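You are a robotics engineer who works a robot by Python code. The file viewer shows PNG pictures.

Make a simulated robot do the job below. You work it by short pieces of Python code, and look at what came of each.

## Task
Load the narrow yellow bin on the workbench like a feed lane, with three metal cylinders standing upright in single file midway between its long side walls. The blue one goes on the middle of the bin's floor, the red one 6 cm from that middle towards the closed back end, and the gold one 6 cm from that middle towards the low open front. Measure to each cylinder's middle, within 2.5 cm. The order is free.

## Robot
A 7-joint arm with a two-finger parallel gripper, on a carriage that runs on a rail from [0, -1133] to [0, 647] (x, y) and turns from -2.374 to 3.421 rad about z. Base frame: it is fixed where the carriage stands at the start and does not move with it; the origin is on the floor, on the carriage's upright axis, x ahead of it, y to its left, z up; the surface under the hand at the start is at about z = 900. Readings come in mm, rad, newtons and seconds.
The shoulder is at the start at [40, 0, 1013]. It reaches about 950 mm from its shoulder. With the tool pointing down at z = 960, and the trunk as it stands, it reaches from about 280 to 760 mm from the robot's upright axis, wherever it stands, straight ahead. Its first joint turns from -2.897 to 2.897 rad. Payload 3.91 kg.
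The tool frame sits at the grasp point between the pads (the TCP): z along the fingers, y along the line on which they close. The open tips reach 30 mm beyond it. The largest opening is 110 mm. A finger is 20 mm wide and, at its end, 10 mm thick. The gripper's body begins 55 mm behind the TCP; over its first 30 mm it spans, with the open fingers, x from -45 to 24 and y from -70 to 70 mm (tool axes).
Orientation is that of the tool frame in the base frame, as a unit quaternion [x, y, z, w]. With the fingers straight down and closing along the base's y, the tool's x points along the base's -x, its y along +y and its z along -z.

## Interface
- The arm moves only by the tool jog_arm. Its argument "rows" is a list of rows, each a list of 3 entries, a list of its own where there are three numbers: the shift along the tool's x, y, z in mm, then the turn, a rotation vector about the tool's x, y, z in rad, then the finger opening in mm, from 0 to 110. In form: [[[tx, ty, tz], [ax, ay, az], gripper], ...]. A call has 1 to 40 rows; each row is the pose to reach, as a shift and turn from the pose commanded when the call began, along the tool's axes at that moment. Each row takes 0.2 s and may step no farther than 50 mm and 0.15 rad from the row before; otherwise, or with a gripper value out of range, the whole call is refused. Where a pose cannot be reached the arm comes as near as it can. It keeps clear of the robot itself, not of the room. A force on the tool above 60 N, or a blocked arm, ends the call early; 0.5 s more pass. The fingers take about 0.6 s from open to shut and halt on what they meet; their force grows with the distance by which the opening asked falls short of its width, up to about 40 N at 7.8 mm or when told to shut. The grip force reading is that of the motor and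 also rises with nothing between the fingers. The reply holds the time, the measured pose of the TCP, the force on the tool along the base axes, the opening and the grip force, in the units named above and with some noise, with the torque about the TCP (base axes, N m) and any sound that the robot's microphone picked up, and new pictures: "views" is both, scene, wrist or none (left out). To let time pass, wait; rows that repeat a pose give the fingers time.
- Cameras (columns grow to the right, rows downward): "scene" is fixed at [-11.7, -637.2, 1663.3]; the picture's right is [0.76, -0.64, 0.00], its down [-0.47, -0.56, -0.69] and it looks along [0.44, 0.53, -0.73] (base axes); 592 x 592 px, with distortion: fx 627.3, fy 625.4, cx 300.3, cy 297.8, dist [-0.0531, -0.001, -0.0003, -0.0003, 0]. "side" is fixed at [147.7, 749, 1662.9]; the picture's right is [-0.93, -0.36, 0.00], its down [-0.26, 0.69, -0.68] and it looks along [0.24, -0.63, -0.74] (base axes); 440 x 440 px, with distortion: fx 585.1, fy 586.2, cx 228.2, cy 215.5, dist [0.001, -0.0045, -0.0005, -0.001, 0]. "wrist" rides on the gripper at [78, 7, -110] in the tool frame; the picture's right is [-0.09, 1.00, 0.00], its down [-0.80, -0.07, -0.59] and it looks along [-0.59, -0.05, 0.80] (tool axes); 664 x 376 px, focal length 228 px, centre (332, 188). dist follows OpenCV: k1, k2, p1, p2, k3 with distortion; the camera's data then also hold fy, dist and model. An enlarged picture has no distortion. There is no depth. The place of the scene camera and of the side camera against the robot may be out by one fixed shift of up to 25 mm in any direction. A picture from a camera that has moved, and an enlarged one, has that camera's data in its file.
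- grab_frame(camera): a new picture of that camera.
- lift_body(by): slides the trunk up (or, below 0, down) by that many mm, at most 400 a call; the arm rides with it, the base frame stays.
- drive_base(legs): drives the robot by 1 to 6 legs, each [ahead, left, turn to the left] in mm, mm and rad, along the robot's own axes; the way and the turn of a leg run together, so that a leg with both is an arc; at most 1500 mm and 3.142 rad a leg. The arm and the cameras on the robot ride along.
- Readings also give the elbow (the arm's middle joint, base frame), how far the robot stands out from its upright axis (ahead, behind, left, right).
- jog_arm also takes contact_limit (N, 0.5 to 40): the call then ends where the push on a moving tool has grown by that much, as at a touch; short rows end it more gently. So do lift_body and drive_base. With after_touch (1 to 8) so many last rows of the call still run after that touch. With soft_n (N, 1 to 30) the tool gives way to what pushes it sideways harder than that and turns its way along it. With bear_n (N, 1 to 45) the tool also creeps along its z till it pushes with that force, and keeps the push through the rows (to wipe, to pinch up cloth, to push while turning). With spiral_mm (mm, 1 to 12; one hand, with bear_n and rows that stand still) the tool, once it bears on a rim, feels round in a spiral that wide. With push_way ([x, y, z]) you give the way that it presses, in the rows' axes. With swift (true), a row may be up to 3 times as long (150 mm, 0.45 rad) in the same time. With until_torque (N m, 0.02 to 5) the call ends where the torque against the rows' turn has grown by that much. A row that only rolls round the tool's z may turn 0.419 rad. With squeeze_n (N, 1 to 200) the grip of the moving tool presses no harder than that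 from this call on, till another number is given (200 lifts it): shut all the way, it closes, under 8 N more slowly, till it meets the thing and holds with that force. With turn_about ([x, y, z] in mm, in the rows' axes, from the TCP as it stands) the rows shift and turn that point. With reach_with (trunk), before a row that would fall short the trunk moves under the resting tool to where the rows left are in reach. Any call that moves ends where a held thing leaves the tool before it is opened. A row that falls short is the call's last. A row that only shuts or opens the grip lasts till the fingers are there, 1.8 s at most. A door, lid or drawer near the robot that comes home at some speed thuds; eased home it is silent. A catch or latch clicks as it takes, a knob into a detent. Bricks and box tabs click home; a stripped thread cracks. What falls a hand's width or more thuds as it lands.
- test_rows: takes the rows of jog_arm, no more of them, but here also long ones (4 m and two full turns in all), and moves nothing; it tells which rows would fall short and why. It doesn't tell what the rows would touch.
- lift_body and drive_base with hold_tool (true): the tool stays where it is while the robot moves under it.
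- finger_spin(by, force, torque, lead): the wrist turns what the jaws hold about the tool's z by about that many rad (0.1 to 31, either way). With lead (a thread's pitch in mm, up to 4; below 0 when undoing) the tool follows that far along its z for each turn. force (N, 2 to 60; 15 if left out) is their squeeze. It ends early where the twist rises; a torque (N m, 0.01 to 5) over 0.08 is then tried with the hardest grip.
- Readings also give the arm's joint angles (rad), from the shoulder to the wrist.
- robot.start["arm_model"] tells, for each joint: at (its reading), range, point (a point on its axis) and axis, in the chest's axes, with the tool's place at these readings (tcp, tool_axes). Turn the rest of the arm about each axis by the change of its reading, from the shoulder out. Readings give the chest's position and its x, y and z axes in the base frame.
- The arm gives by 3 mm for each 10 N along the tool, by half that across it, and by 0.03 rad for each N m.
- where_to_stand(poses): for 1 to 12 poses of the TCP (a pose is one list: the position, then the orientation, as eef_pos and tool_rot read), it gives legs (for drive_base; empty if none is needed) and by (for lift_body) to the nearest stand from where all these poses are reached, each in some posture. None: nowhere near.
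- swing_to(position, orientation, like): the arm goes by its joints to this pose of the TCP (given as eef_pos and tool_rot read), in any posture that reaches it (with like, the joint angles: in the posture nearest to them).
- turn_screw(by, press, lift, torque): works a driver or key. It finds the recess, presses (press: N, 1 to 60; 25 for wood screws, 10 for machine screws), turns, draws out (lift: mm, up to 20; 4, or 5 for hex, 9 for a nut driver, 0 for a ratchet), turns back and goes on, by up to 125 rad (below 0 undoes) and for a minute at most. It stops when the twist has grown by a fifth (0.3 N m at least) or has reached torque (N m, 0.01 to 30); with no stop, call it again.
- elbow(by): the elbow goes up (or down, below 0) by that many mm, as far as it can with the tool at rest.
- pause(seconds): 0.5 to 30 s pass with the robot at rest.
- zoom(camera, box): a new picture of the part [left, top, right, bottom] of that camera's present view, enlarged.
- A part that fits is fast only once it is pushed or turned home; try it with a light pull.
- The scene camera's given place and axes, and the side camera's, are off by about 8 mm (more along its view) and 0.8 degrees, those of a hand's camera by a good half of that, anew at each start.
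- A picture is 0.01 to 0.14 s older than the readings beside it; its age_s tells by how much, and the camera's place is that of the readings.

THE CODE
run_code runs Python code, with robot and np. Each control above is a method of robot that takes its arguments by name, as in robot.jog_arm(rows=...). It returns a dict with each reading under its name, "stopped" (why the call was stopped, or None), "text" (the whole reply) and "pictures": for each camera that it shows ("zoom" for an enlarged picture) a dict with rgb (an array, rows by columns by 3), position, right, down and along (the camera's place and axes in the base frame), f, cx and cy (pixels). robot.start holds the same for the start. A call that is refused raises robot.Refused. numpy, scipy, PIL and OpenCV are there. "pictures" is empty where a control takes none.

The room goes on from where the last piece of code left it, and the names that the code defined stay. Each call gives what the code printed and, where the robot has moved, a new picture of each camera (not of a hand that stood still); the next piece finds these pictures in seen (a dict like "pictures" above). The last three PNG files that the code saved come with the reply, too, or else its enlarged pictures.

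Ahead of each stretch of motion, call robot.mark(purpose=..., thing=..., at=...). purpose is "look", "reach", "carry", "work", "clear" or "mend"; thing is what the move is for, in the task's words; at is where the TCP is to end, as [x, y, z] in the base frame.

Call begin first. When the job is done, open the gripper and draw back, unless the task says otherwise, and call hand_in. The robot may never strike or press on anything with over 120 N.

Request:
begin()

```text
The code runs in /workdir/runs/start0.
t: 0.0
eef_pos: [485.9, 77.5, 1118.9]
tool_rot: [-0.001, 1.0, 0.001, -0.001]
ft_force: [-0.4, -0.5, 0.1]
ft_torque: [-0.04, 0.01, -0.02]
grip_width: 110.3
grasp_force: 0.0
joint angles: [-0.201, 0.154, -0.031, 1.688, 0.005, 1.302, 0.168]
elbow: [134.3, 17.7, 1383.4]
trunk travel left (down, up): [-458.0, 132.0]
robot x, y, heading: [-1.4, 3.1, -0.001]
stands out: [531.0, 209.0, 857.0, 1343.0]
chest position: [-0.5, 0.1, 1013.1]
chest axes: [[1.0, 0.0, 0.0], [0.0, 1.0, 0.0], [0.0, 0.0, 1.0]]
at 0 s; pictures: scene, wrist, side
```

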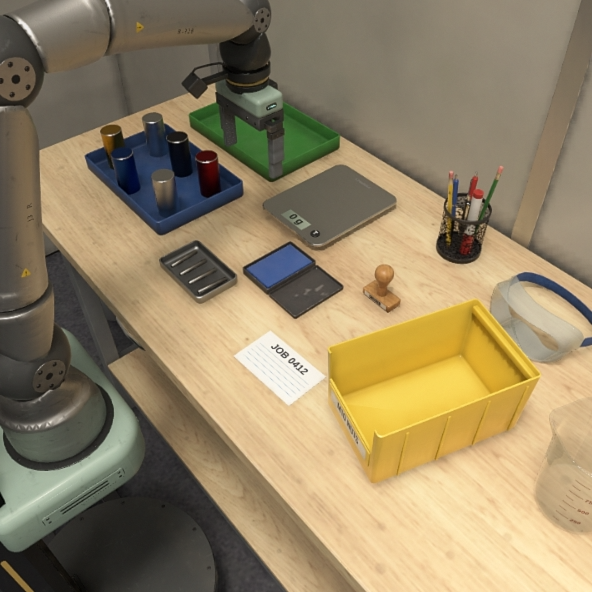

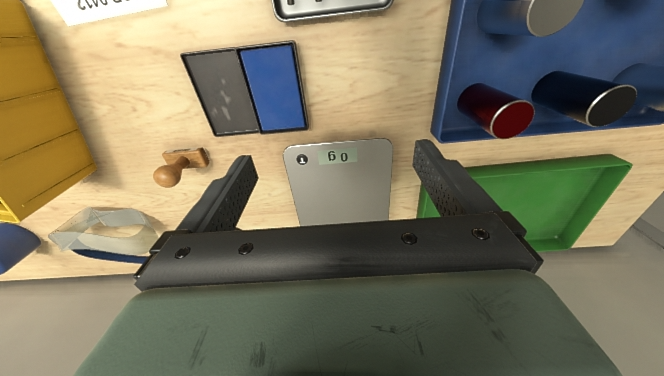

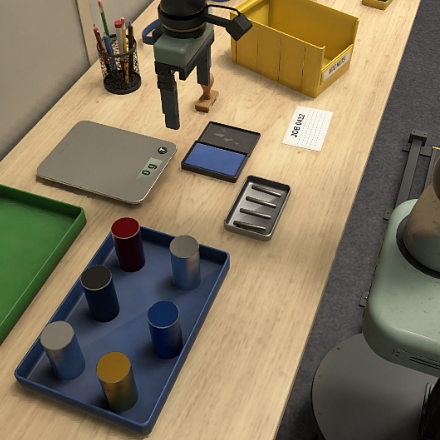

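```python
from PIL import Image
s=robot.start
print(s.keys())
print(s['arm_model'])
for k,p in s['pictures'].items():
    print(k,{a:(b if a!='rgb' else b.shape) for a,b in p.items()})
Z={}
Z['sc_tray']=robot.zoom(camera='scene',box=[80,90,250,260])['pictures']['zoom']
Z['sc_bin']=robot.zoom(camera='scene',box=[310,270,550,510])['pictures']['zoom']
Z['sd_tray']=robot.zoom(camera='side',box=[0,200,240,440])['pictures']['zoom']
for k,p in Z.items():
    print(k,{a:(b if a!='rgb' else b.shape) for a,b in p.items()})
    Image.fromarray(p['rgb']).save(k+'.png')
```

```text
dict_keys(['stopped', 'text', 't', 'eef_pos', 'tool_rot', 'ft_force', 'ft_torque', 'grip_width', 'grasp_force', 'joint angles', 'elbow', 'trunk travel left (down, up)', 'robot x, y, heading', 'stands out', 'chest position', 'chest axes', 'pictures', 'arm_model'])
{'at': [-0.19984, 0.15289, -0.03107, 1.68686, 0.00489, 1.30202, 0.16773], 'range': [[-2.86234, 2.86234], [-1.46608, 2.05949], [-2.56563, 2.56563], [0.03491, 2.56563], [-2.86234, 2.86234], [-2.00713, 2.00713], [-3.00197, 3.00197]], 'point': [[40.0, 0.0, -160.0], [40.0, 0.0, 0.0], [57.0, 3.4, 112.7], [133.6, 17.8, 369.8], [252.9, 38.2, 375.7], [485.6, 77.6, 310.6], [485.6, 77.6, 240.6]], 'axis': [[0.0, 0.0, -1.0], [-0.1985, 0.9801, 0.0], [0.1493, 0.0302, 0.9883], [-0.1683, 0.9857, -0.0047], [0.9505, 0.161, -0.2657], [-0.167, 0.986, 0.0], [-0.0001, 0.0, -1.0]], 'slides': [False, False, False, False, False, False, False], 'tcp': [485.6, 77.6, 105.6], 'tool_axes': [[-1.0, 0.0, 0.0001], [0.0, 1.0, 0.0], [-0.0001, 0.0, -1.0]]}
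scene {'position': array([ -11.7, -637.2, 1663.3]), 'right': array([ 0.7646, -0.6445,  0.    ]), 'down': array([-0.4684, -0.5558, -0.6868]), 'along': array([ 0.4426,  0.5252, -0.7268]), 'f': 627.3, 'cx': 300.3, 'cy': 297.8, 'fy': 625.4, 'dist': array([-0.0531, -0.001 , -0.0003, -0.0003,  0.    ]), 'model': 'radial', 'age_s': 0.088, 'rgb': (592, 592, 3)}
wrist {'position': array([ 407.1,   85.8, 1230. ]), 'right': array([ 0.087 ,  0.9962, -0.    ]), 'down': array([ 0.8013, -0.0699,  0.5941]), 'along': array([ 0.5918, -0.0517, -0.8044]), 'f': 228.2, 'cx': 332.0, 'cy': 188.0, 'age_s': 0.071, 'rgb': (376, 664, 3)}
side {'position': array([ 147.7,  749. , 1662.9]), 'right': array([-0.9336, -0.3583,  0.    ]), 'down': array([-0.2641,  0.688 , -0.676 ]), 'along': array([ 0.2422, -0.6311, -0.7369]), 'f': 585.1, 'cx': 228.2, 'cy': 215.5, 'fy': 586.2, 'dist': array([ 0.001 , -0.0045, -0.0005, -0.001 ,  0.    ]), 'model': 'radial', 'age_s': 0.098, 'rgb': (440, 440, 3)}
sc_tray {'position': array([ -11.7, -637.2, 1663.3]), 'right': array([ 0.7646, -0.6445,  0.    ]), 'down': array([-0.4684, -0.5558, -0.6868]), 'along': array([ 0.4426,  0.5252, -0.7268]), 'f': 2145.3, 'cx': 763.2, 'cy': 721.5, 'age_s': 0.088, 'rgb': (592, 592, 3)}
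sc_bin {'position': array([ -11.7, -637.2, 1663.3]), 'right': array([ 0.7646, -0.6445,  0.    ]), 'down': array([-0.4684, -0.5558, -0.6868]), 'along': array([ 0.4426,  0.5252, -0.7268]), 'f': 1519.7, 'cx': -23.2, 'cy': 68.0, 'age_s': 0.088, 'rgb': (592, 592, 3)}
sd_tray {'position': array([ 147.7,  749. , 1662.9]), 'right': array([-0.9336, -0.3583,  0.    ]), 'down': array([-0.2641,  0.688 , -0.676 ]), 'along': array([ 0.2422, -0.6311, -0.7369]), 'f': 1073.5, 'cx': 418.1, 'cy': 28.4, 'age_s': 0.098, 'rgb': (440, 440, 3)}
at 0 s; pictures: sc_tray.png, sc_bin.png, sd_tray.png
```

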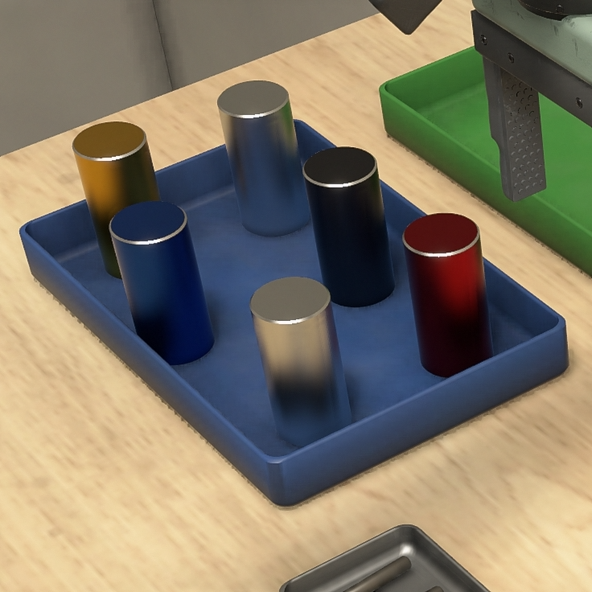

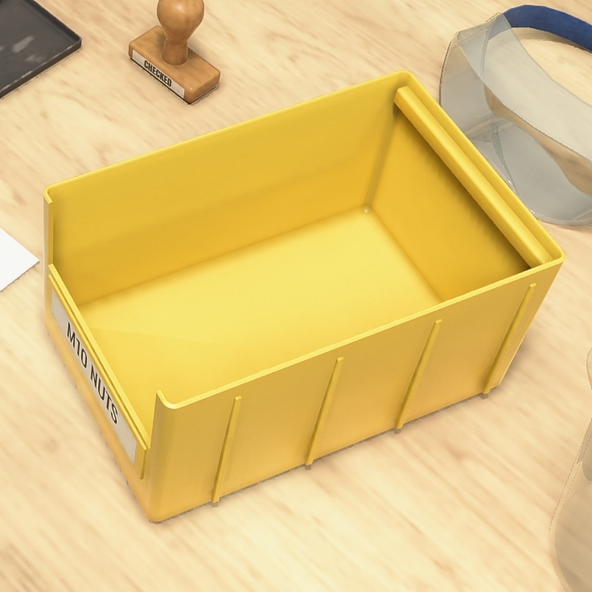

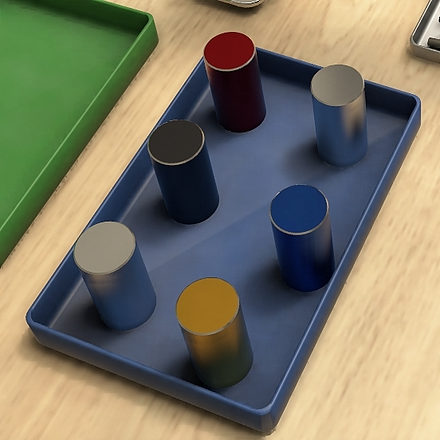

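```python
Z['sd_bin']=robot.zoom(camera='side',box=[220,0,370,150])['pictures']['zoom']
Z['sd_grip']=robot.zoom(camera='side',box=[125,0,265,140])['pictures']['zoom']
Z['sc_grip']=robot.zoom(camera='scene',box=[175,50,315,190])['pictures']['zoom']
for k in ['sd_bin','sd_grip','sc_grip']:
    p=Z[k]
    print(k,{a:(b if a!='rgb' else b.shape) for a,b in p.items()})
    Image.fromarray(p['rgb']).resize((p['rgb'].shape[1]*2,)*2,Image.LANCZOS).save(k+'.png')
```

```text
sd_bin {'position': array([ 147.7,  749. , 1662.9]), 'right': array([-0.9336, -0.3583,  0.    ]), 'down': array([-0.2641,  0.688 , -0.676 ]), 'along': array([ 0.2422, -0.6311, -0.7369]), 'f': 1715.0, 'cx': 24.0, 'cy': 630.9, 'age_s': 0.098, 'rgb': (440, 440, 3)}
sd_grip {'position': array([ 147.7,  749. , 1662.9]), 'right': array([-0.9336, -0.3583,  0.    ]), 'down': array([-0.2641,  0.688 , -0.676 ]), 'along': array([ 0.2422, -0.6311, -0.7369]), 'f': 1839.2, 'cx': 323.9, 'cy': 676.1, 'age_s': 0.098, 'rgb': (440, 440, 3)}
sc_grip {'position': array([ -11.7, -637.2, 1663.3]), 'right': array([ 0.7646, -0.6445,  0.    ]), 'down': array([-0.4684, -0.5558, -0.6868]), 'along': array([ 0.4426,  0.5252, -0.7268]), 'f': 2599.8, 'cx': 527.5, 'cy': 1040.7, 'age_s': 0.088, 'rgb': (592, 592, 3)}
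at 0 s; pictures: sd_bin.png, sd_grip.png, sc_grip.png
```

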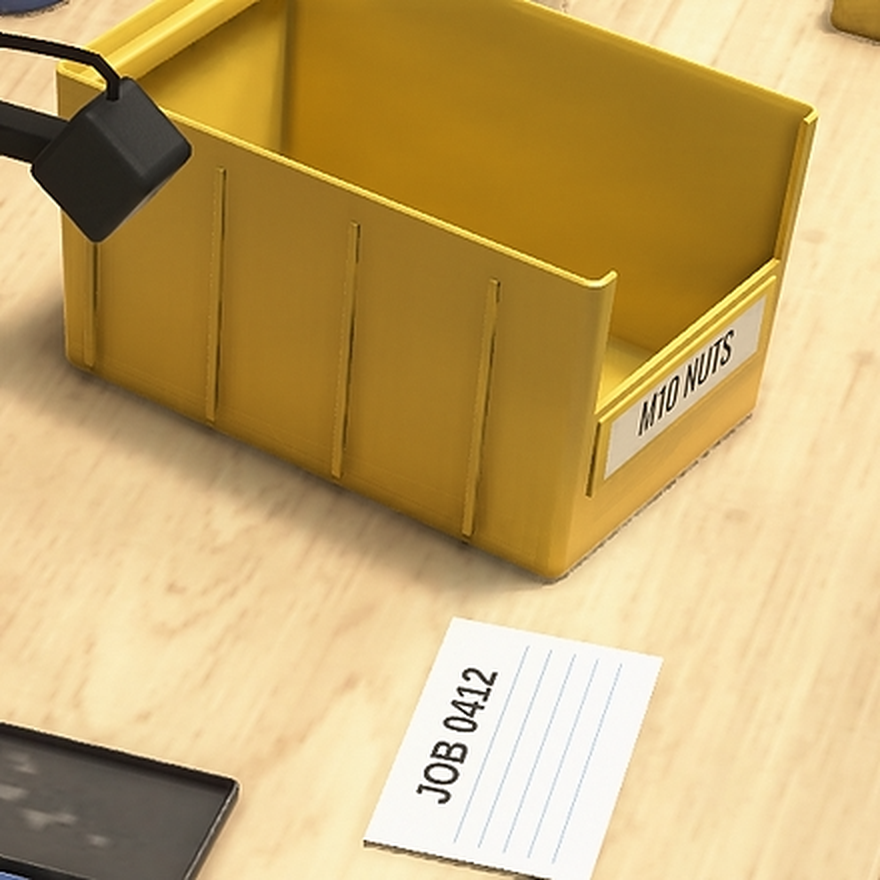

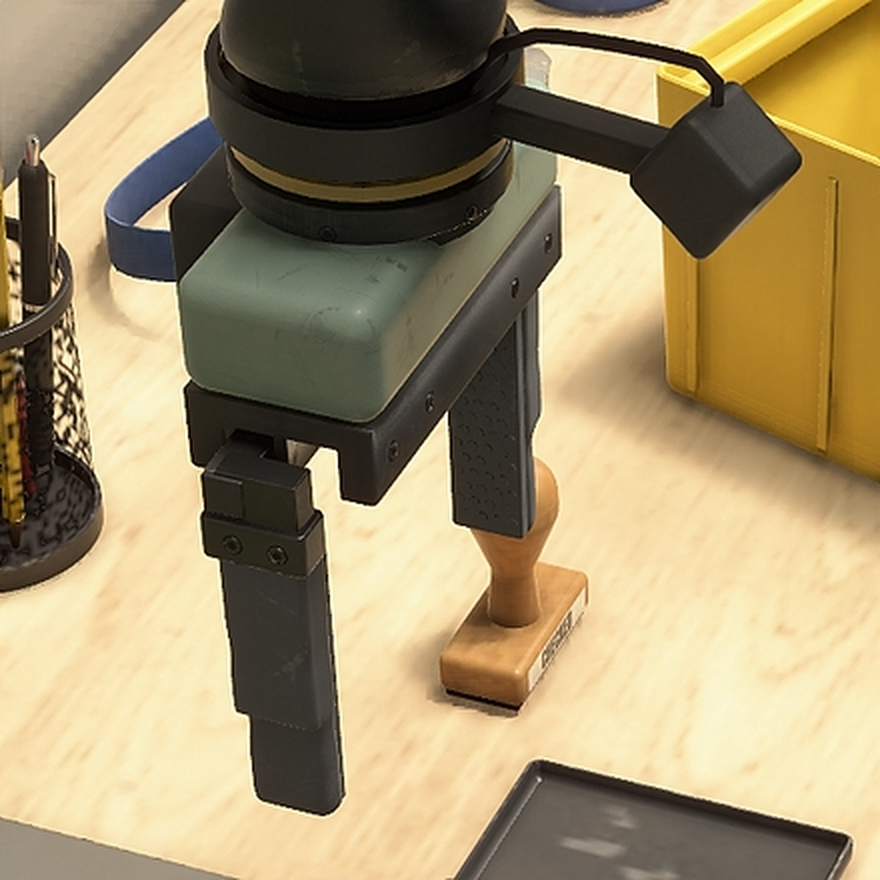

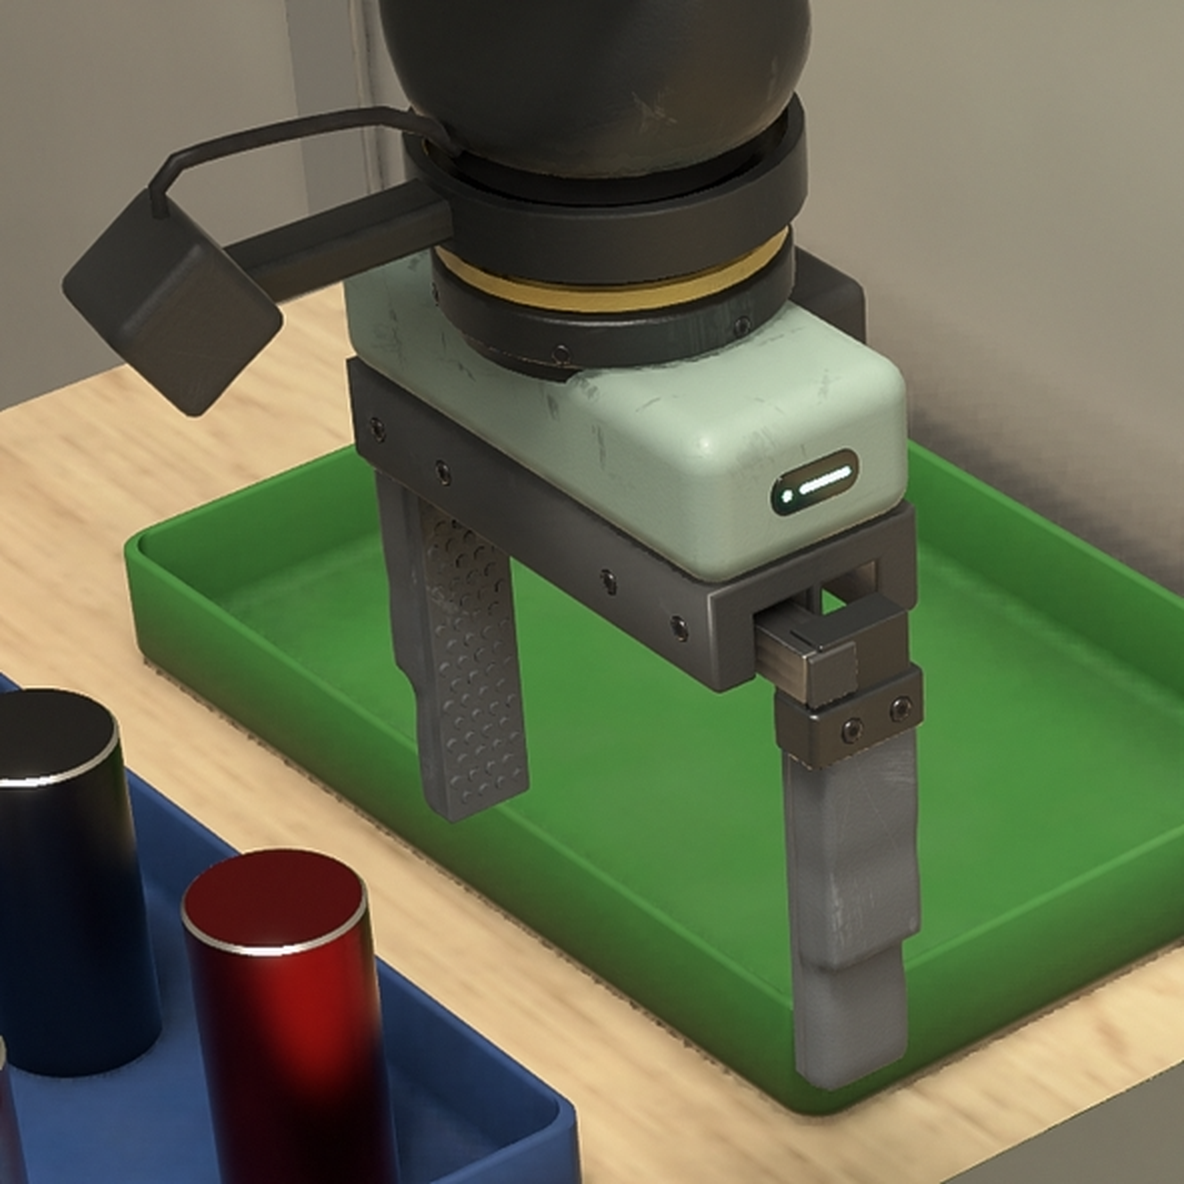

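```python
import cv2
Z['sd_far']=robot.zoom(camera='side',box=[340,0,420,80])['pictures']['zoom']
Image.fromarray(Z['sd_far']['rgb']).save('sd_far.png')
Z['w_l']=robot.zoom(camera='wrist',box=[0,0,340,300])['pictures']['zoom']
Z['w_r']=robot.zoom(camera='wrist',box=[380,0,664,260])['pictures']['zoom']
for k in ['w_l','w_r']:
    p=Z[k]
    print(k,{a:(b if a!='rgb' else b.shape) for a,b in p.items()})
    Image.fromarray(p['rgb']).resize((p['rgb'].shape[1]*2,p['rgb'].shape[0]*2),Image.LANCZOS).save(k+'.png')
def ray(p,u,v):
    x=(u-p['cx'])/p['f']; y=(v-p['cy'])/p.get('fy',p['f'])
    if 'dist' in p:
        K=np.array([[p['f'],0,p['cx']],[0,p['fy'],p['cy']],[0,0,1]])
        x,y=cv2.undistortPoints(np.array([[[u,v]]],float),K,np.array(p['dist']))[0,0]
    d=np.array(p['along'])+x*np.array(p['right'])+y*np.array(p['down'])
    return np.array(p['position']),d/np.linalg.norm(d)
def onz(p,u,v,z):
    o,d=ray(p,u,v); return o+d*(z-o[2])/d[2]
def tri(*obs):
    A=np.zeros((3,3));b=np.zeros(3);R=[]
    for p,u,v in obs:
        o,d=ray(p,u,v);M=np.eye(3)-np.outer(d,d);A+=M;b+=M@o;R.append((o,M))
    X=np.linalg.solve(A,b)
    return X.round(1),[round(np.linalg.norm(M@(X-o)),1) for o,M in R]
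def proj(p,X):
    d=np.array(X,float)-p['position'];z=d@p['along']
    x=d@p['right']/z;y=d@p['down']/z
    if 'dist' in p:
        k1,k2,p1,p2,k3=p['dist'];r2=x*x+y*y;c=1+k1*r2+k2*r2*r2
        x,y=x*c+2*p1*x*y+p2*(r2+2*x*x),y*c+p1*(r2+2*y*y)+2*p2*x*y
    return np.array([p['cx']+p['f']*x,p['cy']+p.get('fy',p['f'])*y])
print(onz(s['pictures']['side'],376,8,900))
for n,a,b in [('red',(441,233),(230,50)),('blue',(148,221),(299,206)),('gold',(110,140),(208,304)),('black',(340,165),(177,141)),('silv1',(290,299),(338,85)),('silv2',(253,98),(105,246))]:
    print(n,tri((Z['sc_tray'],*a),(Z['sd_tray'],*b)))
```

```text
w_l {'position': array([ 407.1,   85.8, 1230. ]), 'right': array([ 0.087 ,  0.9962, -0.    ]), 'down': array([ 0.8013, -0.0699,  0.5941]), 'along': array([ 0.5918, -0.0517, -0.8044]), 'f': 286.1, 'cx': 416.1, 'cy': 235.6, 'age_s': 0.071, 'rgb': (376, 664, 3)}
w_r {'position': array([ 407.1,   85.8, 1230. ]), 'right': array([ 0.087 ,  0.9962, -0.    ]), 'down': array([ 0.8013, -0.0699,  0.5941]), 'along': array([ 0.5918, -0.0517, -0.8044]), 'f': 330.1, 'cx': 183.9, 'cy': 271.9, 'age_s': 0.071, 'rgb': (376, 664, 3)}
[ 300.43742741 -730.6449975   900.        ]
red (array([505.7, 251. , 987.4]), [np.float64(2.1), np.float64(2.1)])
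blue (array([387.6, 368.1, 985.3]), [np.float64(1.2), np.float64(1.2)])
gold (array([413.6, 461.9, 982.2]), [np.float64(1.0), np.float64(1.0)])
black (array([501.4, 348.4, 985.3]), [np.float64(1.9), np.float64(1.9)])
silv1 (array([407.9, 251.8, 986.5]), [np.float64(0.6), np.float64(0.6)])
silv2 (array([503.6, 448.6, 983. ]), [np.float64(2.5), np.float64(2.5)])
at 0 s; pictures: sd_far.png, w_l.png, w_r.png
```

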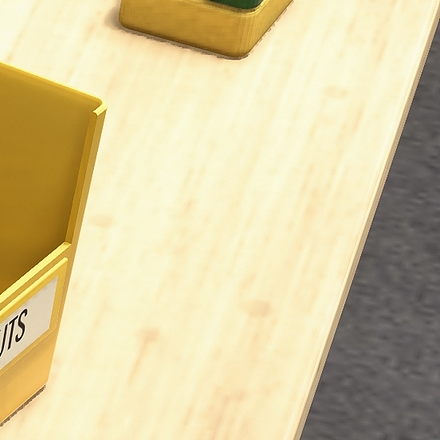

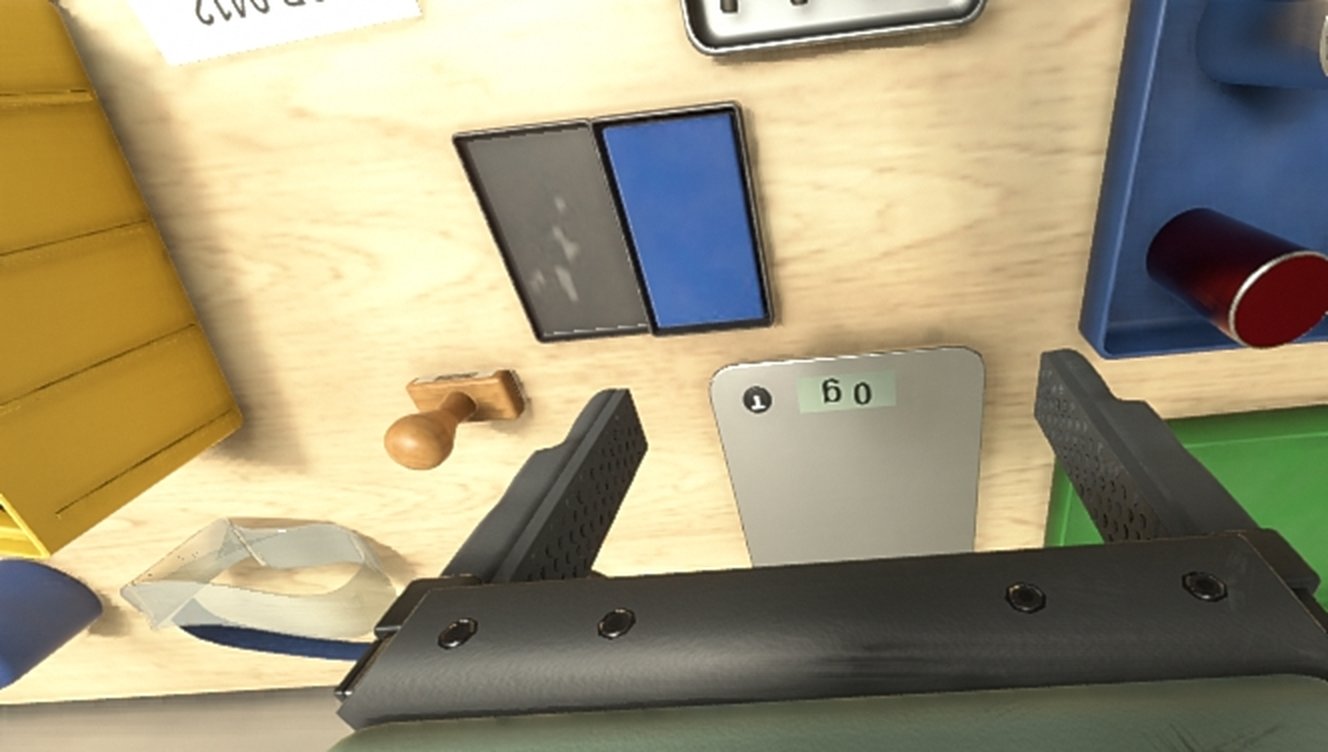

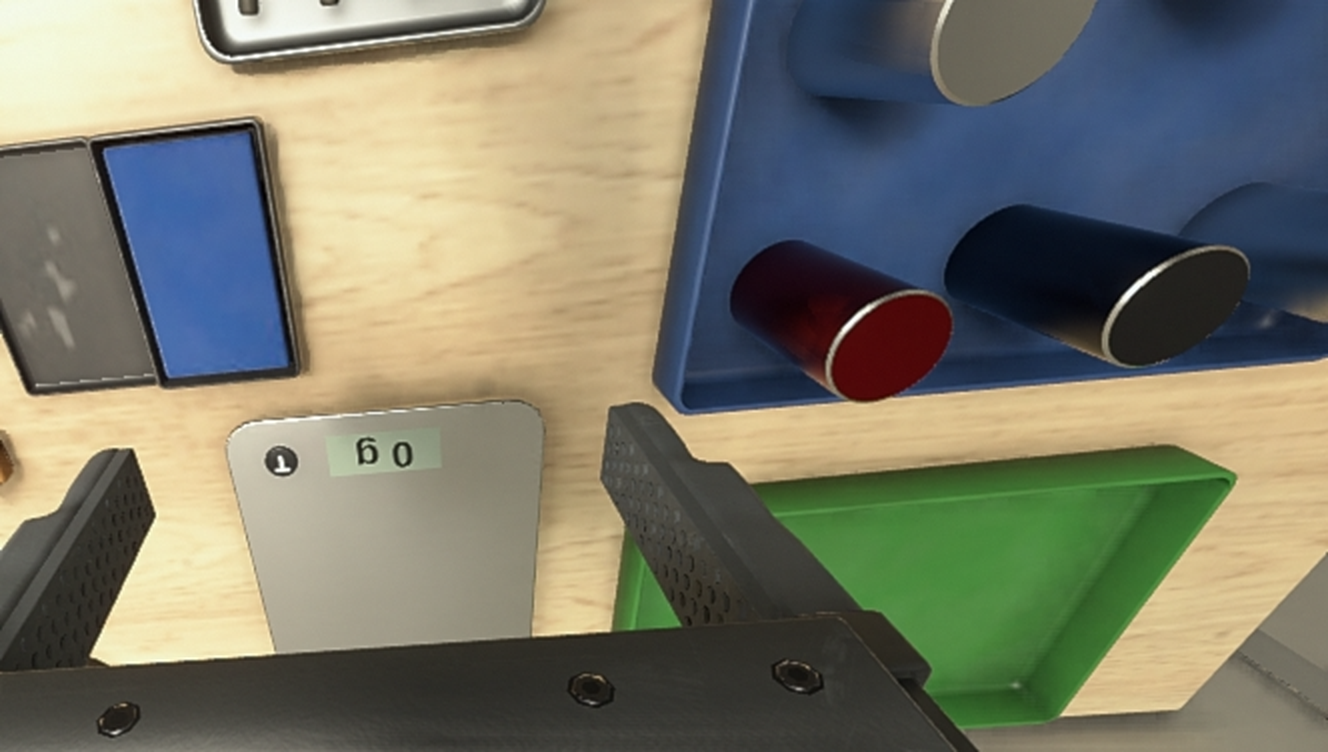

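```python
Z['sc_mid']=robot.zoom(camera='scene',box=[200,200,410,410])['pictures']['zoom']
Z['sd_mid']=robot.zoom(camera='side',box=[140,60,340,260])['pictures']['zoom']
for k in ['sc_mid','sd_mid','sc_bin']:
    p=Z[k]
    Image.fromarray(p['rgb']).resize((p['rgb'].shape[1]*2,p['rgb'].shape[0]*2),Image.LANCZOS).save(k+'.png')
T=np.array([485.6,77.6,1118.8])
for k in ['sc_grip','sd_grip','w_l']:
    for sy in (1,-1):
        for sx in (-1,1):
            print(k,sx,sy,(proj(Z[k],T+[10*sx,55*sy,-30])*2).round(),(proj(Z[k],T+[10*sx,65*sy,-30])*2).round())
```

```text
sc_grip -1 1 [436. 771.] [407. 750.]
sc_grip 1 1 [517. 735.] [488. 714.]
sc_grip -1 -1 [ 776. 1018.] [ 808. 1042.]
sc_grip 1 -1 [859. 978.] [ 892. 1002.]
sd_grip -1 1 [296. 846.] [279. 871.]
sd_grip 1 1 [221. 827.] [203. 852.]
sd_grip -1 -1 [472. 593.] [487. 572.]
sd_grip 1 -1 [402. 577.] [417. 556.]
w_l -1 1 [1031.  349.] [1069.  346.]
w_l 1 1 [1022.  414.] [1058.  412.]
w_l -1 -1 [625. 382.] [590. 385.]
w_l 1 -1 [645. 442.] [612. 445.]
at 0 s; pictures: sc_mid.png, sd_mid.png, sc_bin.png
```

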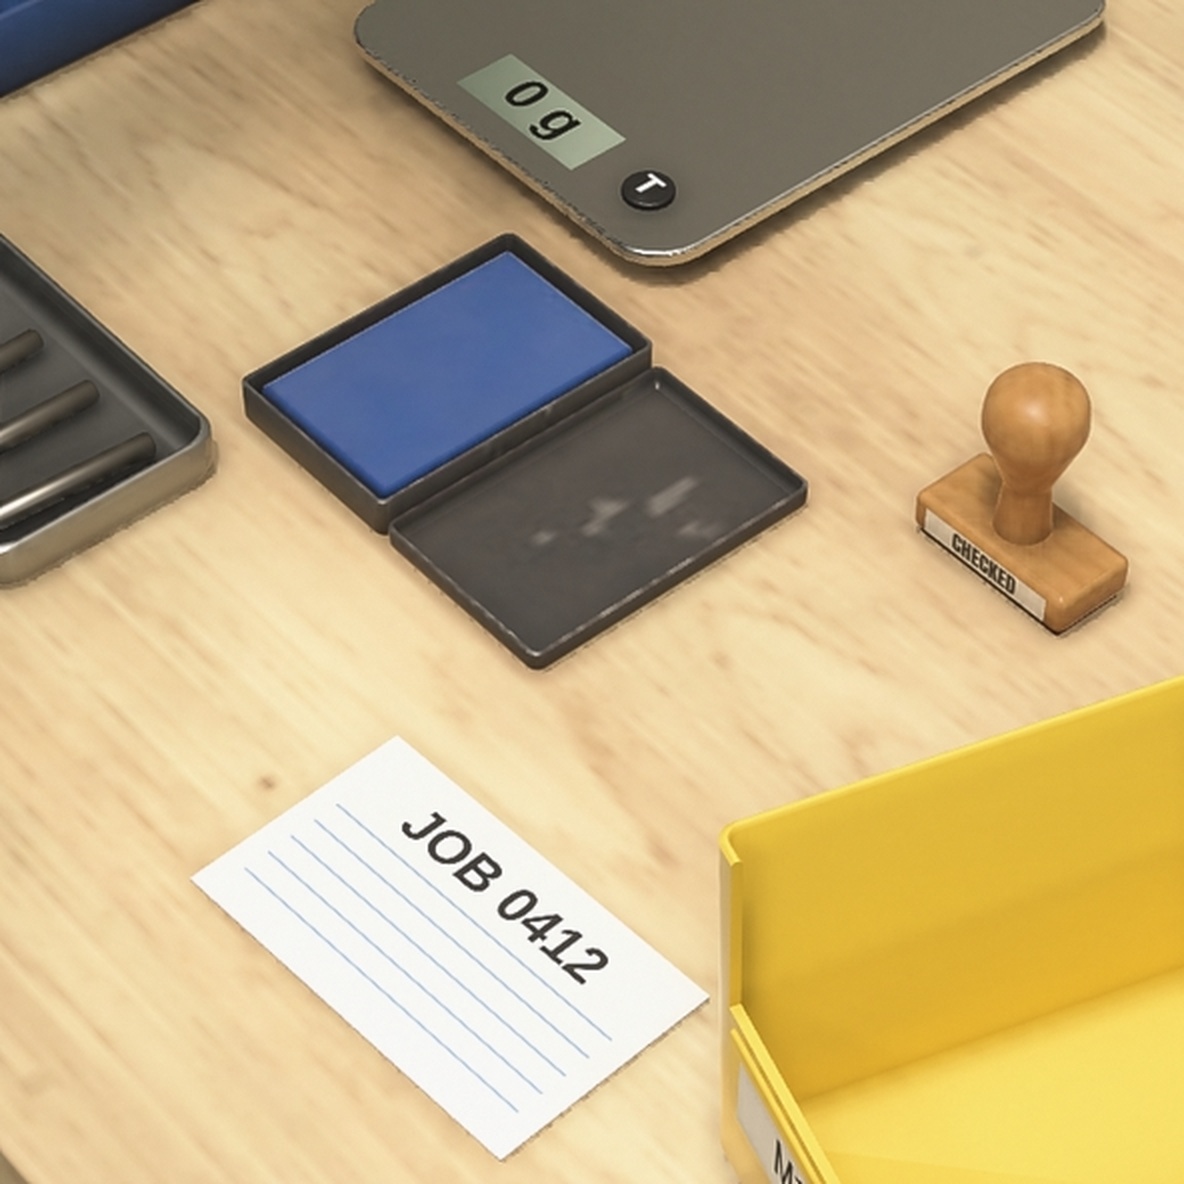

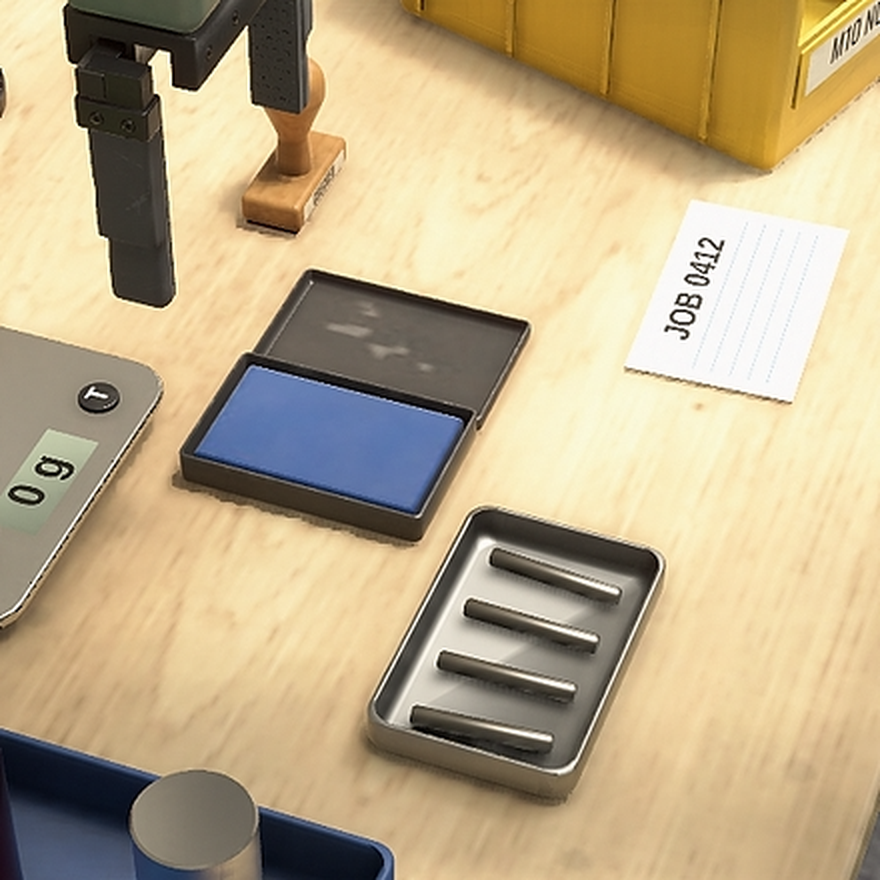

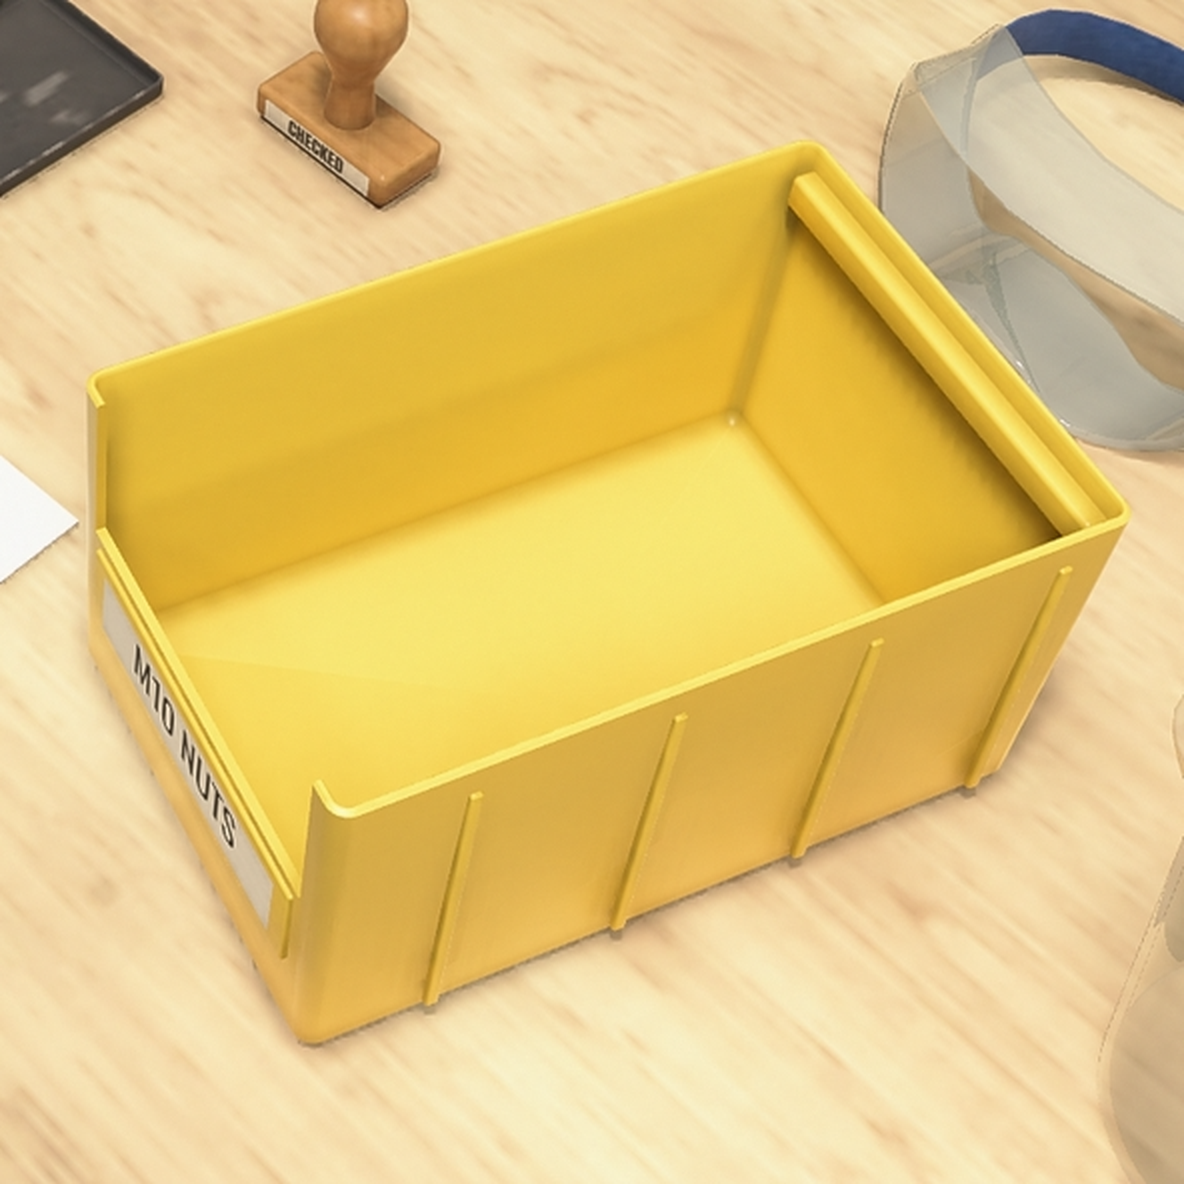

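```python
from scipy.optimize import least_squares
from scipy.spatial.transform import Rotation as Rot
cam_of=lambda k:{'sc':0,'sd':1,'w':2}[k.split('_')[0]]
O={
'f+i-':[('sc_grip',449,822),('w_l',1042,353)],'f+i+':[('sc_grip',528,788),('w_l',1035,418)],
'f-i-':[('sd_grip',524,538),('w_l',628,389)],'f-i+':[('sd_grip',454,522),('w_l',648,444)],
'f-o-':[('sc_grip',822,1094)],'f-o+':[('sc_grip',906,1055)],'f+o-':[('sd_grip',332,817)],'f+o+':[('sd_grip',256,799)],
's1':[('sc_grip',377,430),('sd_grip',393,451),('w_l',1204,586)],
's2':[('sc_grip',443,472),('sd_grip',430,402),('w_l',1025,597)],
's3':[('sc_grip',609,581),('sd_grip',514,287),('w_l',616,623)],
's4':[('sc_grip',680,628),('sd_grip',548,243),('w_l',457,633)],
'pA':[('sc_mid',398,736),('sd_mid',625,367),('w_l',421,15)],
'pB':[('sc_mid',709,998),('sd_mid',692,200),('w_l',170,65)],
'pC':[('sc_mid',501,1159),('sd_mid',849,230)],'pD':[('sc_mid',191,879),('sd_mid',791,401)],
'T':[('sc_mid',649,187),('sd_mid',98,396),('w_l',757,400)],
'd1':[('sc_mid',626,138),('sd_mid',49,429),('w_l',801,414)],
'd2':[('sc_mid',573,169),('sd_mid',97,440),('w_l',797,377)],
'd3':[('sc_mid',457,81),('sd_mid',42,536),('w_l',895,370)],
'd4':[('sc_mid',510,54),('w_l',896,406)],
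'i1':[('sc_mid',508,251),('sd_mid',194,453),('w_l',763,320)],
'i2':[('sc_mid',263,386),('sd_mid',417,513),('w_l',730,111)],
'l1':[('sc_mid',806,484),('sd_mid',311,270),('w_l',538,342)],
'l2':[('sc_mid',537,660),('sd_mid',531,321),('w_l',453,135)],
'red':[('sc_tray',882,467),('sd_tray',461,102),('w_r',889,346)],
'black':[('sc_tray',680,332),('sd_tray',354,284),('w_r',1176,306)],
'blue':[('sc_tray',297,443),('sd_tray',598,413)],
'gold':[('sc_tray',220,282),('sd_tray',416,610)],
'silv1':[('sc_tray',581,598),('sd_tray',676,171)],
'silv2':[('sc_tray',507,197),('sd_tray',210,494)],
'b1':[('sc_bin',101,404),('sd_bin',613,272)],'b2':[('sc_bin',319,783),('sd_bin',808,121)],'b3':[('sc_bin',103,529),('sd_bin',598,404)],
}
known={}
for n in O:
    if n[0]=='f': known[n]=T+[10*(1 if n[3]=='+' else -1),(55 if n[2]=='i' else 65)*(1 if n[1]=='+' else -1),-30]
def corr(p,c):
    q=dict(p);R=Rot.from_rotvec(c[3:]).as_matrix()
    q['position']=p['position']+c[:3]
    for a in('right','down','along'):q[a]=R@p[a]
    return q
names=[n for n in O if n not in known]
X0=np.array([tri(*[(Z[k],u/2,v/2) for k,u,v in O[n]])[0] for n in names])
cyl=['red','black','blue','gold','silv1','silv2']
def res(x):
    C=x[:18].reshape(3,6);sh=x[18:21];P=dict(zip(names,x[21:].reshape(-1,3)));P.update(known)
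    ZZ={k:corr(Z[k],C[cam_of(k)]) for k in Z}
    r=[]
    for n,ob in O.items():
        for k,u,v in ob:
            r+=list((proj(ZZ[k],P[n])*2-[u,v])/2.0)
    r+=list((C[0,:3]-sh)/6)+list((C[1,:3]-sh)/6)+list(sh/15)+list(C[2,:3]/3)+list(C[0,3:]/0.01)+list(C[1,3:]/0.01)+list(C[2,3:]/0.006)
    for g in (['pA','pB','pC','pD'],cyl,['d1','d2','d3','d4'],['b1','b2'],['s1','s2','s3','s4']):
        z=np.array([P[n][2] for n in g]);r+=list((z-z.mean())/0.4)
    return np.array(r)
sol=least_squares(res,np.r_[np.zeros(21),X0.ravel()],x_scale='jac',loss='soft_l1')
C=sol.x[:18].reshape(3,6);P=dict(zip(names,sol.x[21:].reshape(-1,3)))
np.set_printoptions(suppress=True,precision=3,linewidth=150)
print(C,sol.cost,np.abs(sol.fun).max())
for n in names:print(n,P[n].round(1))
ZZ={k:corr(Z[k],C[cam_of(k)]) for k in Z}
```

```text
[[  5.316   4.127  -6.795   0.01   -0.006   0.004]
 [  6.91    0.266 -15.01    0.005  -0.004   0.006]
 [  1.336  -1.157  -2.313  -0.002   0.005  -0.007]] 23.56431211928205 2.1108987615869808
s1 [ 462.6  123.1 1181.5]
s2 [ 462.7  102.5 1181.5]
s3 [ 463.    52.4 1181.5]
s4 [ 463.1   31.7 1181.5]
pA [377.5 -97.5 901.1]
pB [ 384.1 -223.5  901.2]
pC [ 309.4 -227.4  901.1]
pD [ 302.3 -101.7  901.1]
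T [575.2  22.4 920. ]
d1 [586.9  47.5 918.6]
d2 [563.7  47.1 918.6]
d3 [562.3 106.5 918.6]
d4 [586.2 106.8 918.6]
i1 [525.9  33.7 913.1]
i2 [426.4  33.9 913.1]
l1 [ 529.8 -102.5  908.6]
l2 [ 423.5 -103.9  906.5]
red [511.6 268.1 987.6]
black [506.1 364.3 987.5]
blue [393.6 383.9 987.7]
gold [417.9 475.7 987.4]
silv1 [415.2 268.9 987.4]
silv2 [507.2 462.7 987.6]
b1 [ 351.8 -264.2 1023.1]
b2 [ 313.7 -384.8 1023. ]
b3 [ 351.9 -267.1  970.3]
at 0 s; pictures: none, as the robot has not moved
```

```python
b=ZZ['sc_bin']
for n,uv in dict(FL=(84,376),BL=(812,137),BR=(1135,520),FR=(337,820),e1=(400,271),e2=(700,172),e3=(700,686),e4=(1000,571)).items():
    print(n,onz(b,uv[0]/2,uv[1]/2,1023).round(1))
for n,uv in dict(FR=(305,1050),BR=(1003,771),inBL=(738,412),FL=(88,650)).items():
    print('bot',n,onz(b,uv[0]/2,uv[1]/2,901).round(1))
b=ZZ['sd_bin']
for n,uv in dict(FL=(600,290),BL=(52,68),FR=(822,108)).items():
    print(n,onz(b,uv[0]/2,uv[1]/2,1023).round(1))
for n,uv in dict(FL=(556,584),BL=(62,362),FR=(755,412)).items():
    print('bot',n,onz(b,uv[0]/2,uv[1]/2,901).round(1))
from PIL import ImageDraw
def overlay(p,polys,name,sc=2):
    im=Image.fromarray(p['rgb']).resize((p['rgb'].shape[1]*sc,p['rgb'].shape[0]*sc),Image.LANCZOS);d=ImageDraw.Draw(im)
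    for pl in polys:
        d.line([tuple(proj(p,X)*sc) for X in pl],fill=(255,0,255),width=1)
    im.save(name)
circ=lambda c,r,z:[[c[0]+r*np.cos(a),c[1]+r*np.sin(a),z] for a in np.linspace(0,2*np.pi,40)]
pl=[circ(P[n],21,z) for n in cyl for z in (987.5,904)]
overlay(ZZ['sc_tray'],pl,'a.png');overlay(ZZ['sd_tray'],pl,'b.png')
```

```text
FL [ 354.7 -253.9 1023. ]
BL [ 575.6 -322.5 1023. ]
BR [ 530.6 -464.2 1023. ]
FR [ 310.1 -394.8 1023. ]
e1 [ 447.  -282.1 1023. ]
e2 [ 540.  -310.8 1023. ]
e3 [ 405.4 -425.4 1023. ]
e4 [ 490.6 -451.7 1023. ]
bot FR [ 314.6 -393.4  901. ]
bot BR [ 529.1 -460.4  901. ]
bot inBL [ 573.5 -325.4  901. ]
bot FL [ 355.2 -260.3  901. ]
FL [ 353.1 -252.4 1023. ]
BL [ 576.2 -324.2 1023. ]
FR [ 310.5 -394.6 1023. ]
bot FL [ 356.  -255.6  901. ]
bot BL [ 573.  -324.8  901. ]
bot FR [ 314.6 -386.8  901. ]
at 0 s; pictures: a.png, b.png
```

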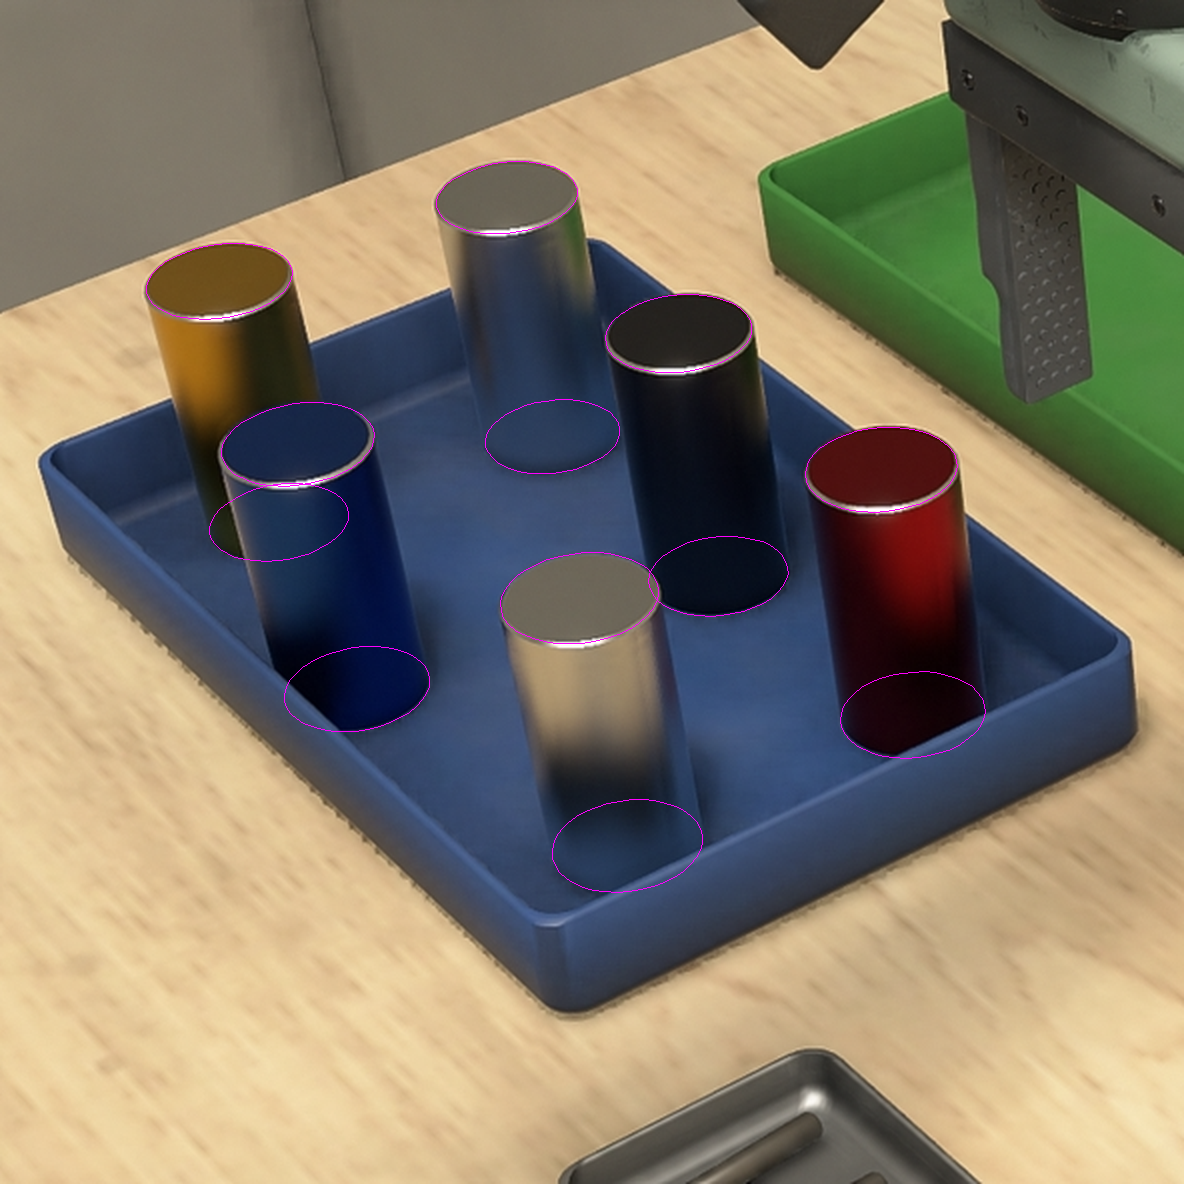

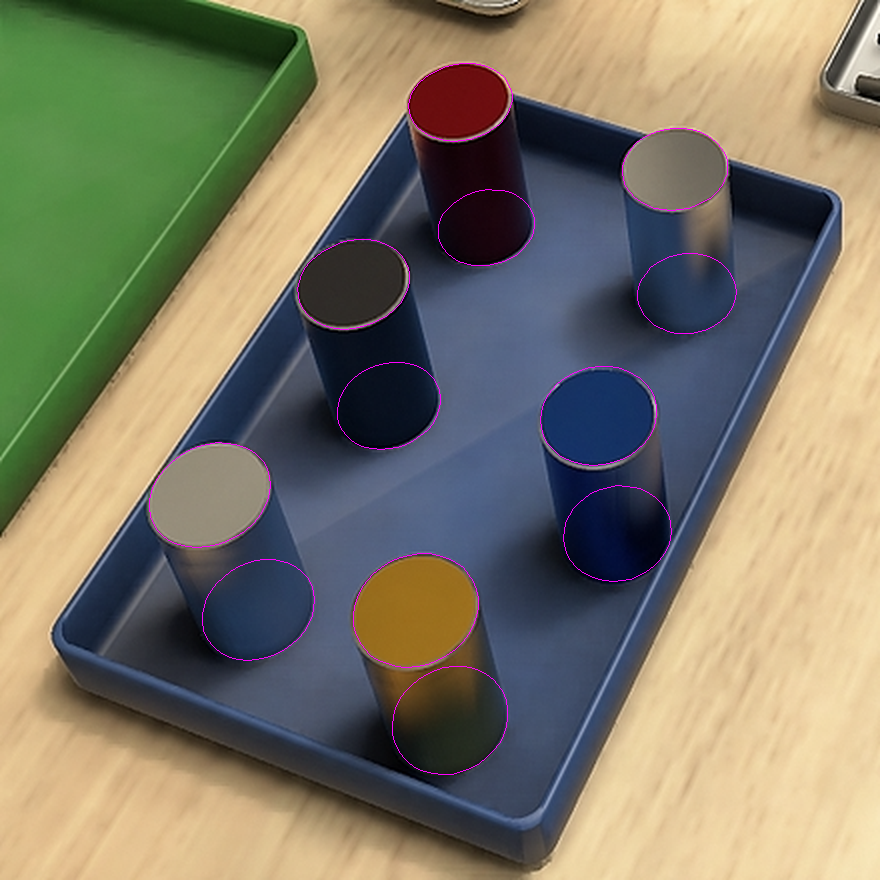

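```python
from scipy.interpolate import BSpline
BC=np.array([442.8,-358.8]);YAW=np.radians(-17.4);AX=np.array([np.cos(YAW),np.sin(YAW)])
goal={'red':BC+60*AX,'blue':BC.copy(),'gold':BC-60*AX}
R0=np.diag([-1.,1,-1])
Ryaw=lambda a:Rot.from_rotvec([0,0,a]).as_matrix()@R0
cmd={'p':np.array([485.6,77.6,1118.7]),'yaw':0.0,'g':110.}
def curve(pts):
    pts=np.array(pts,float);k=min(2,len(pts)-1);n=len(pts)
    t=np.r_[[0]*k,np.linspace(0,1,n-k+1),[1]*k]
    Q=BSpline(t,pts,k)(np.linspace(0,1,800))
    S=np.r_[0,np.cumsum(np.linalg.norm(np.diff(Q,axis=0),axis=1))]
    return Q,S
def plan(pts,yaw=None,g=None,vmax=44,acc=9,dec=7):
    Q,S=curve([cmd['p']]+list(pts));L=S[-1]
    for n in range(1,60):
        i=np.arange(n);v=np.minimum(np.minimum(acc*(i+.6),dec*(n-i-.4)),vmax)
        if v.sum()>=L:break
    ss=np.cumsum(v)*L/v.sum()
    yaw=cmd['yaw'] if yaw is None else yaw;g=cmd['g'] if g is None else g
    out=[]
    for j,x in enumerate(ss):
        u=min(1,(j+1)/n/0.85);w=u*u*(3-2*u)
        out.append((np.array([np.interp(x,S,Q[:,a]) for a in range(3)]),cmd['yaw']+(yaw-cmd['yaw'])*w,cmd['g']+(g-cmd['g'])*u))
    return out
def torows(pl):
    Rc=Ryaw(cmd['yaw'])
    return [[[float(a) for a in Rc.T@(p-cmd['p'])],[float(a) for a in Rot.from_matrix(Rc.T@Ryaw(y)).as_rotvec()],float(g)] for p,y,g in pl]
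def show(r):
    print({k:r[k] for k in('stopped','t','eef_pos','tool_rot','ft_force','ft_torque','grip_width','grasp_force','joint angles')})
def go(pl,**kw):
    r=robot.jog_arm(rows=torows(pl),**kw)
    if r['stopped'] is None: cmd.update(p=pl[-1][0].copy(),yaw=pl[-1][1],g=pl[-1][2])
    else: cmd.update(p=np.array(r['eef_pos'],float));print(r['text'])
    show(r);return r
rx,ry=P['red'][:2]
pl=plan([[rx,ry,1112],[rx,ry,1040]],yaw=YAW,g=72)
for a in pl:print(a[0].round(1),round(a[1],3),round(a[2]))
tr=robot.test_rows(rows=torows(pl));print(tr['text'])
q=list(Rot.from_matrix(Ryaw(YAW)).as_quat())
print(robot.where_to_stand(poses=[[float(a) for a in [*xy[:2],z,*q]] for xy in [P['red'],P['blue'],P['gold'],*goal.values()] for z in(978,1135)])['text'])
```

```text
[ 486.3   82.5 1118.5] -0.01 106
[ 488.    95.4 1117.9] -0.036 102
[ 490.9  116.5 1116.5] -0.074 98
[ 494.9  145.6 1113.5] -0.119 94
[ 499.9  182.4 1107.2] -0.168 90
[ 504.5  216.4 1097.3] -0.215 86
[ 508.1  242.3 1084.2] -0.256 82
[ 510.3  258.8 1068.6] -0.287 77
[ 511.3  266.1 1053.8] -0.302 73
[ 511.6  267.9 1043.8] -0.304 72
[ 511.6  268.1 1040. ] -0.304 72
every row is in reach
legs: []
by: 100.0
at 0 s; pictures: scene, wrist, side
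```

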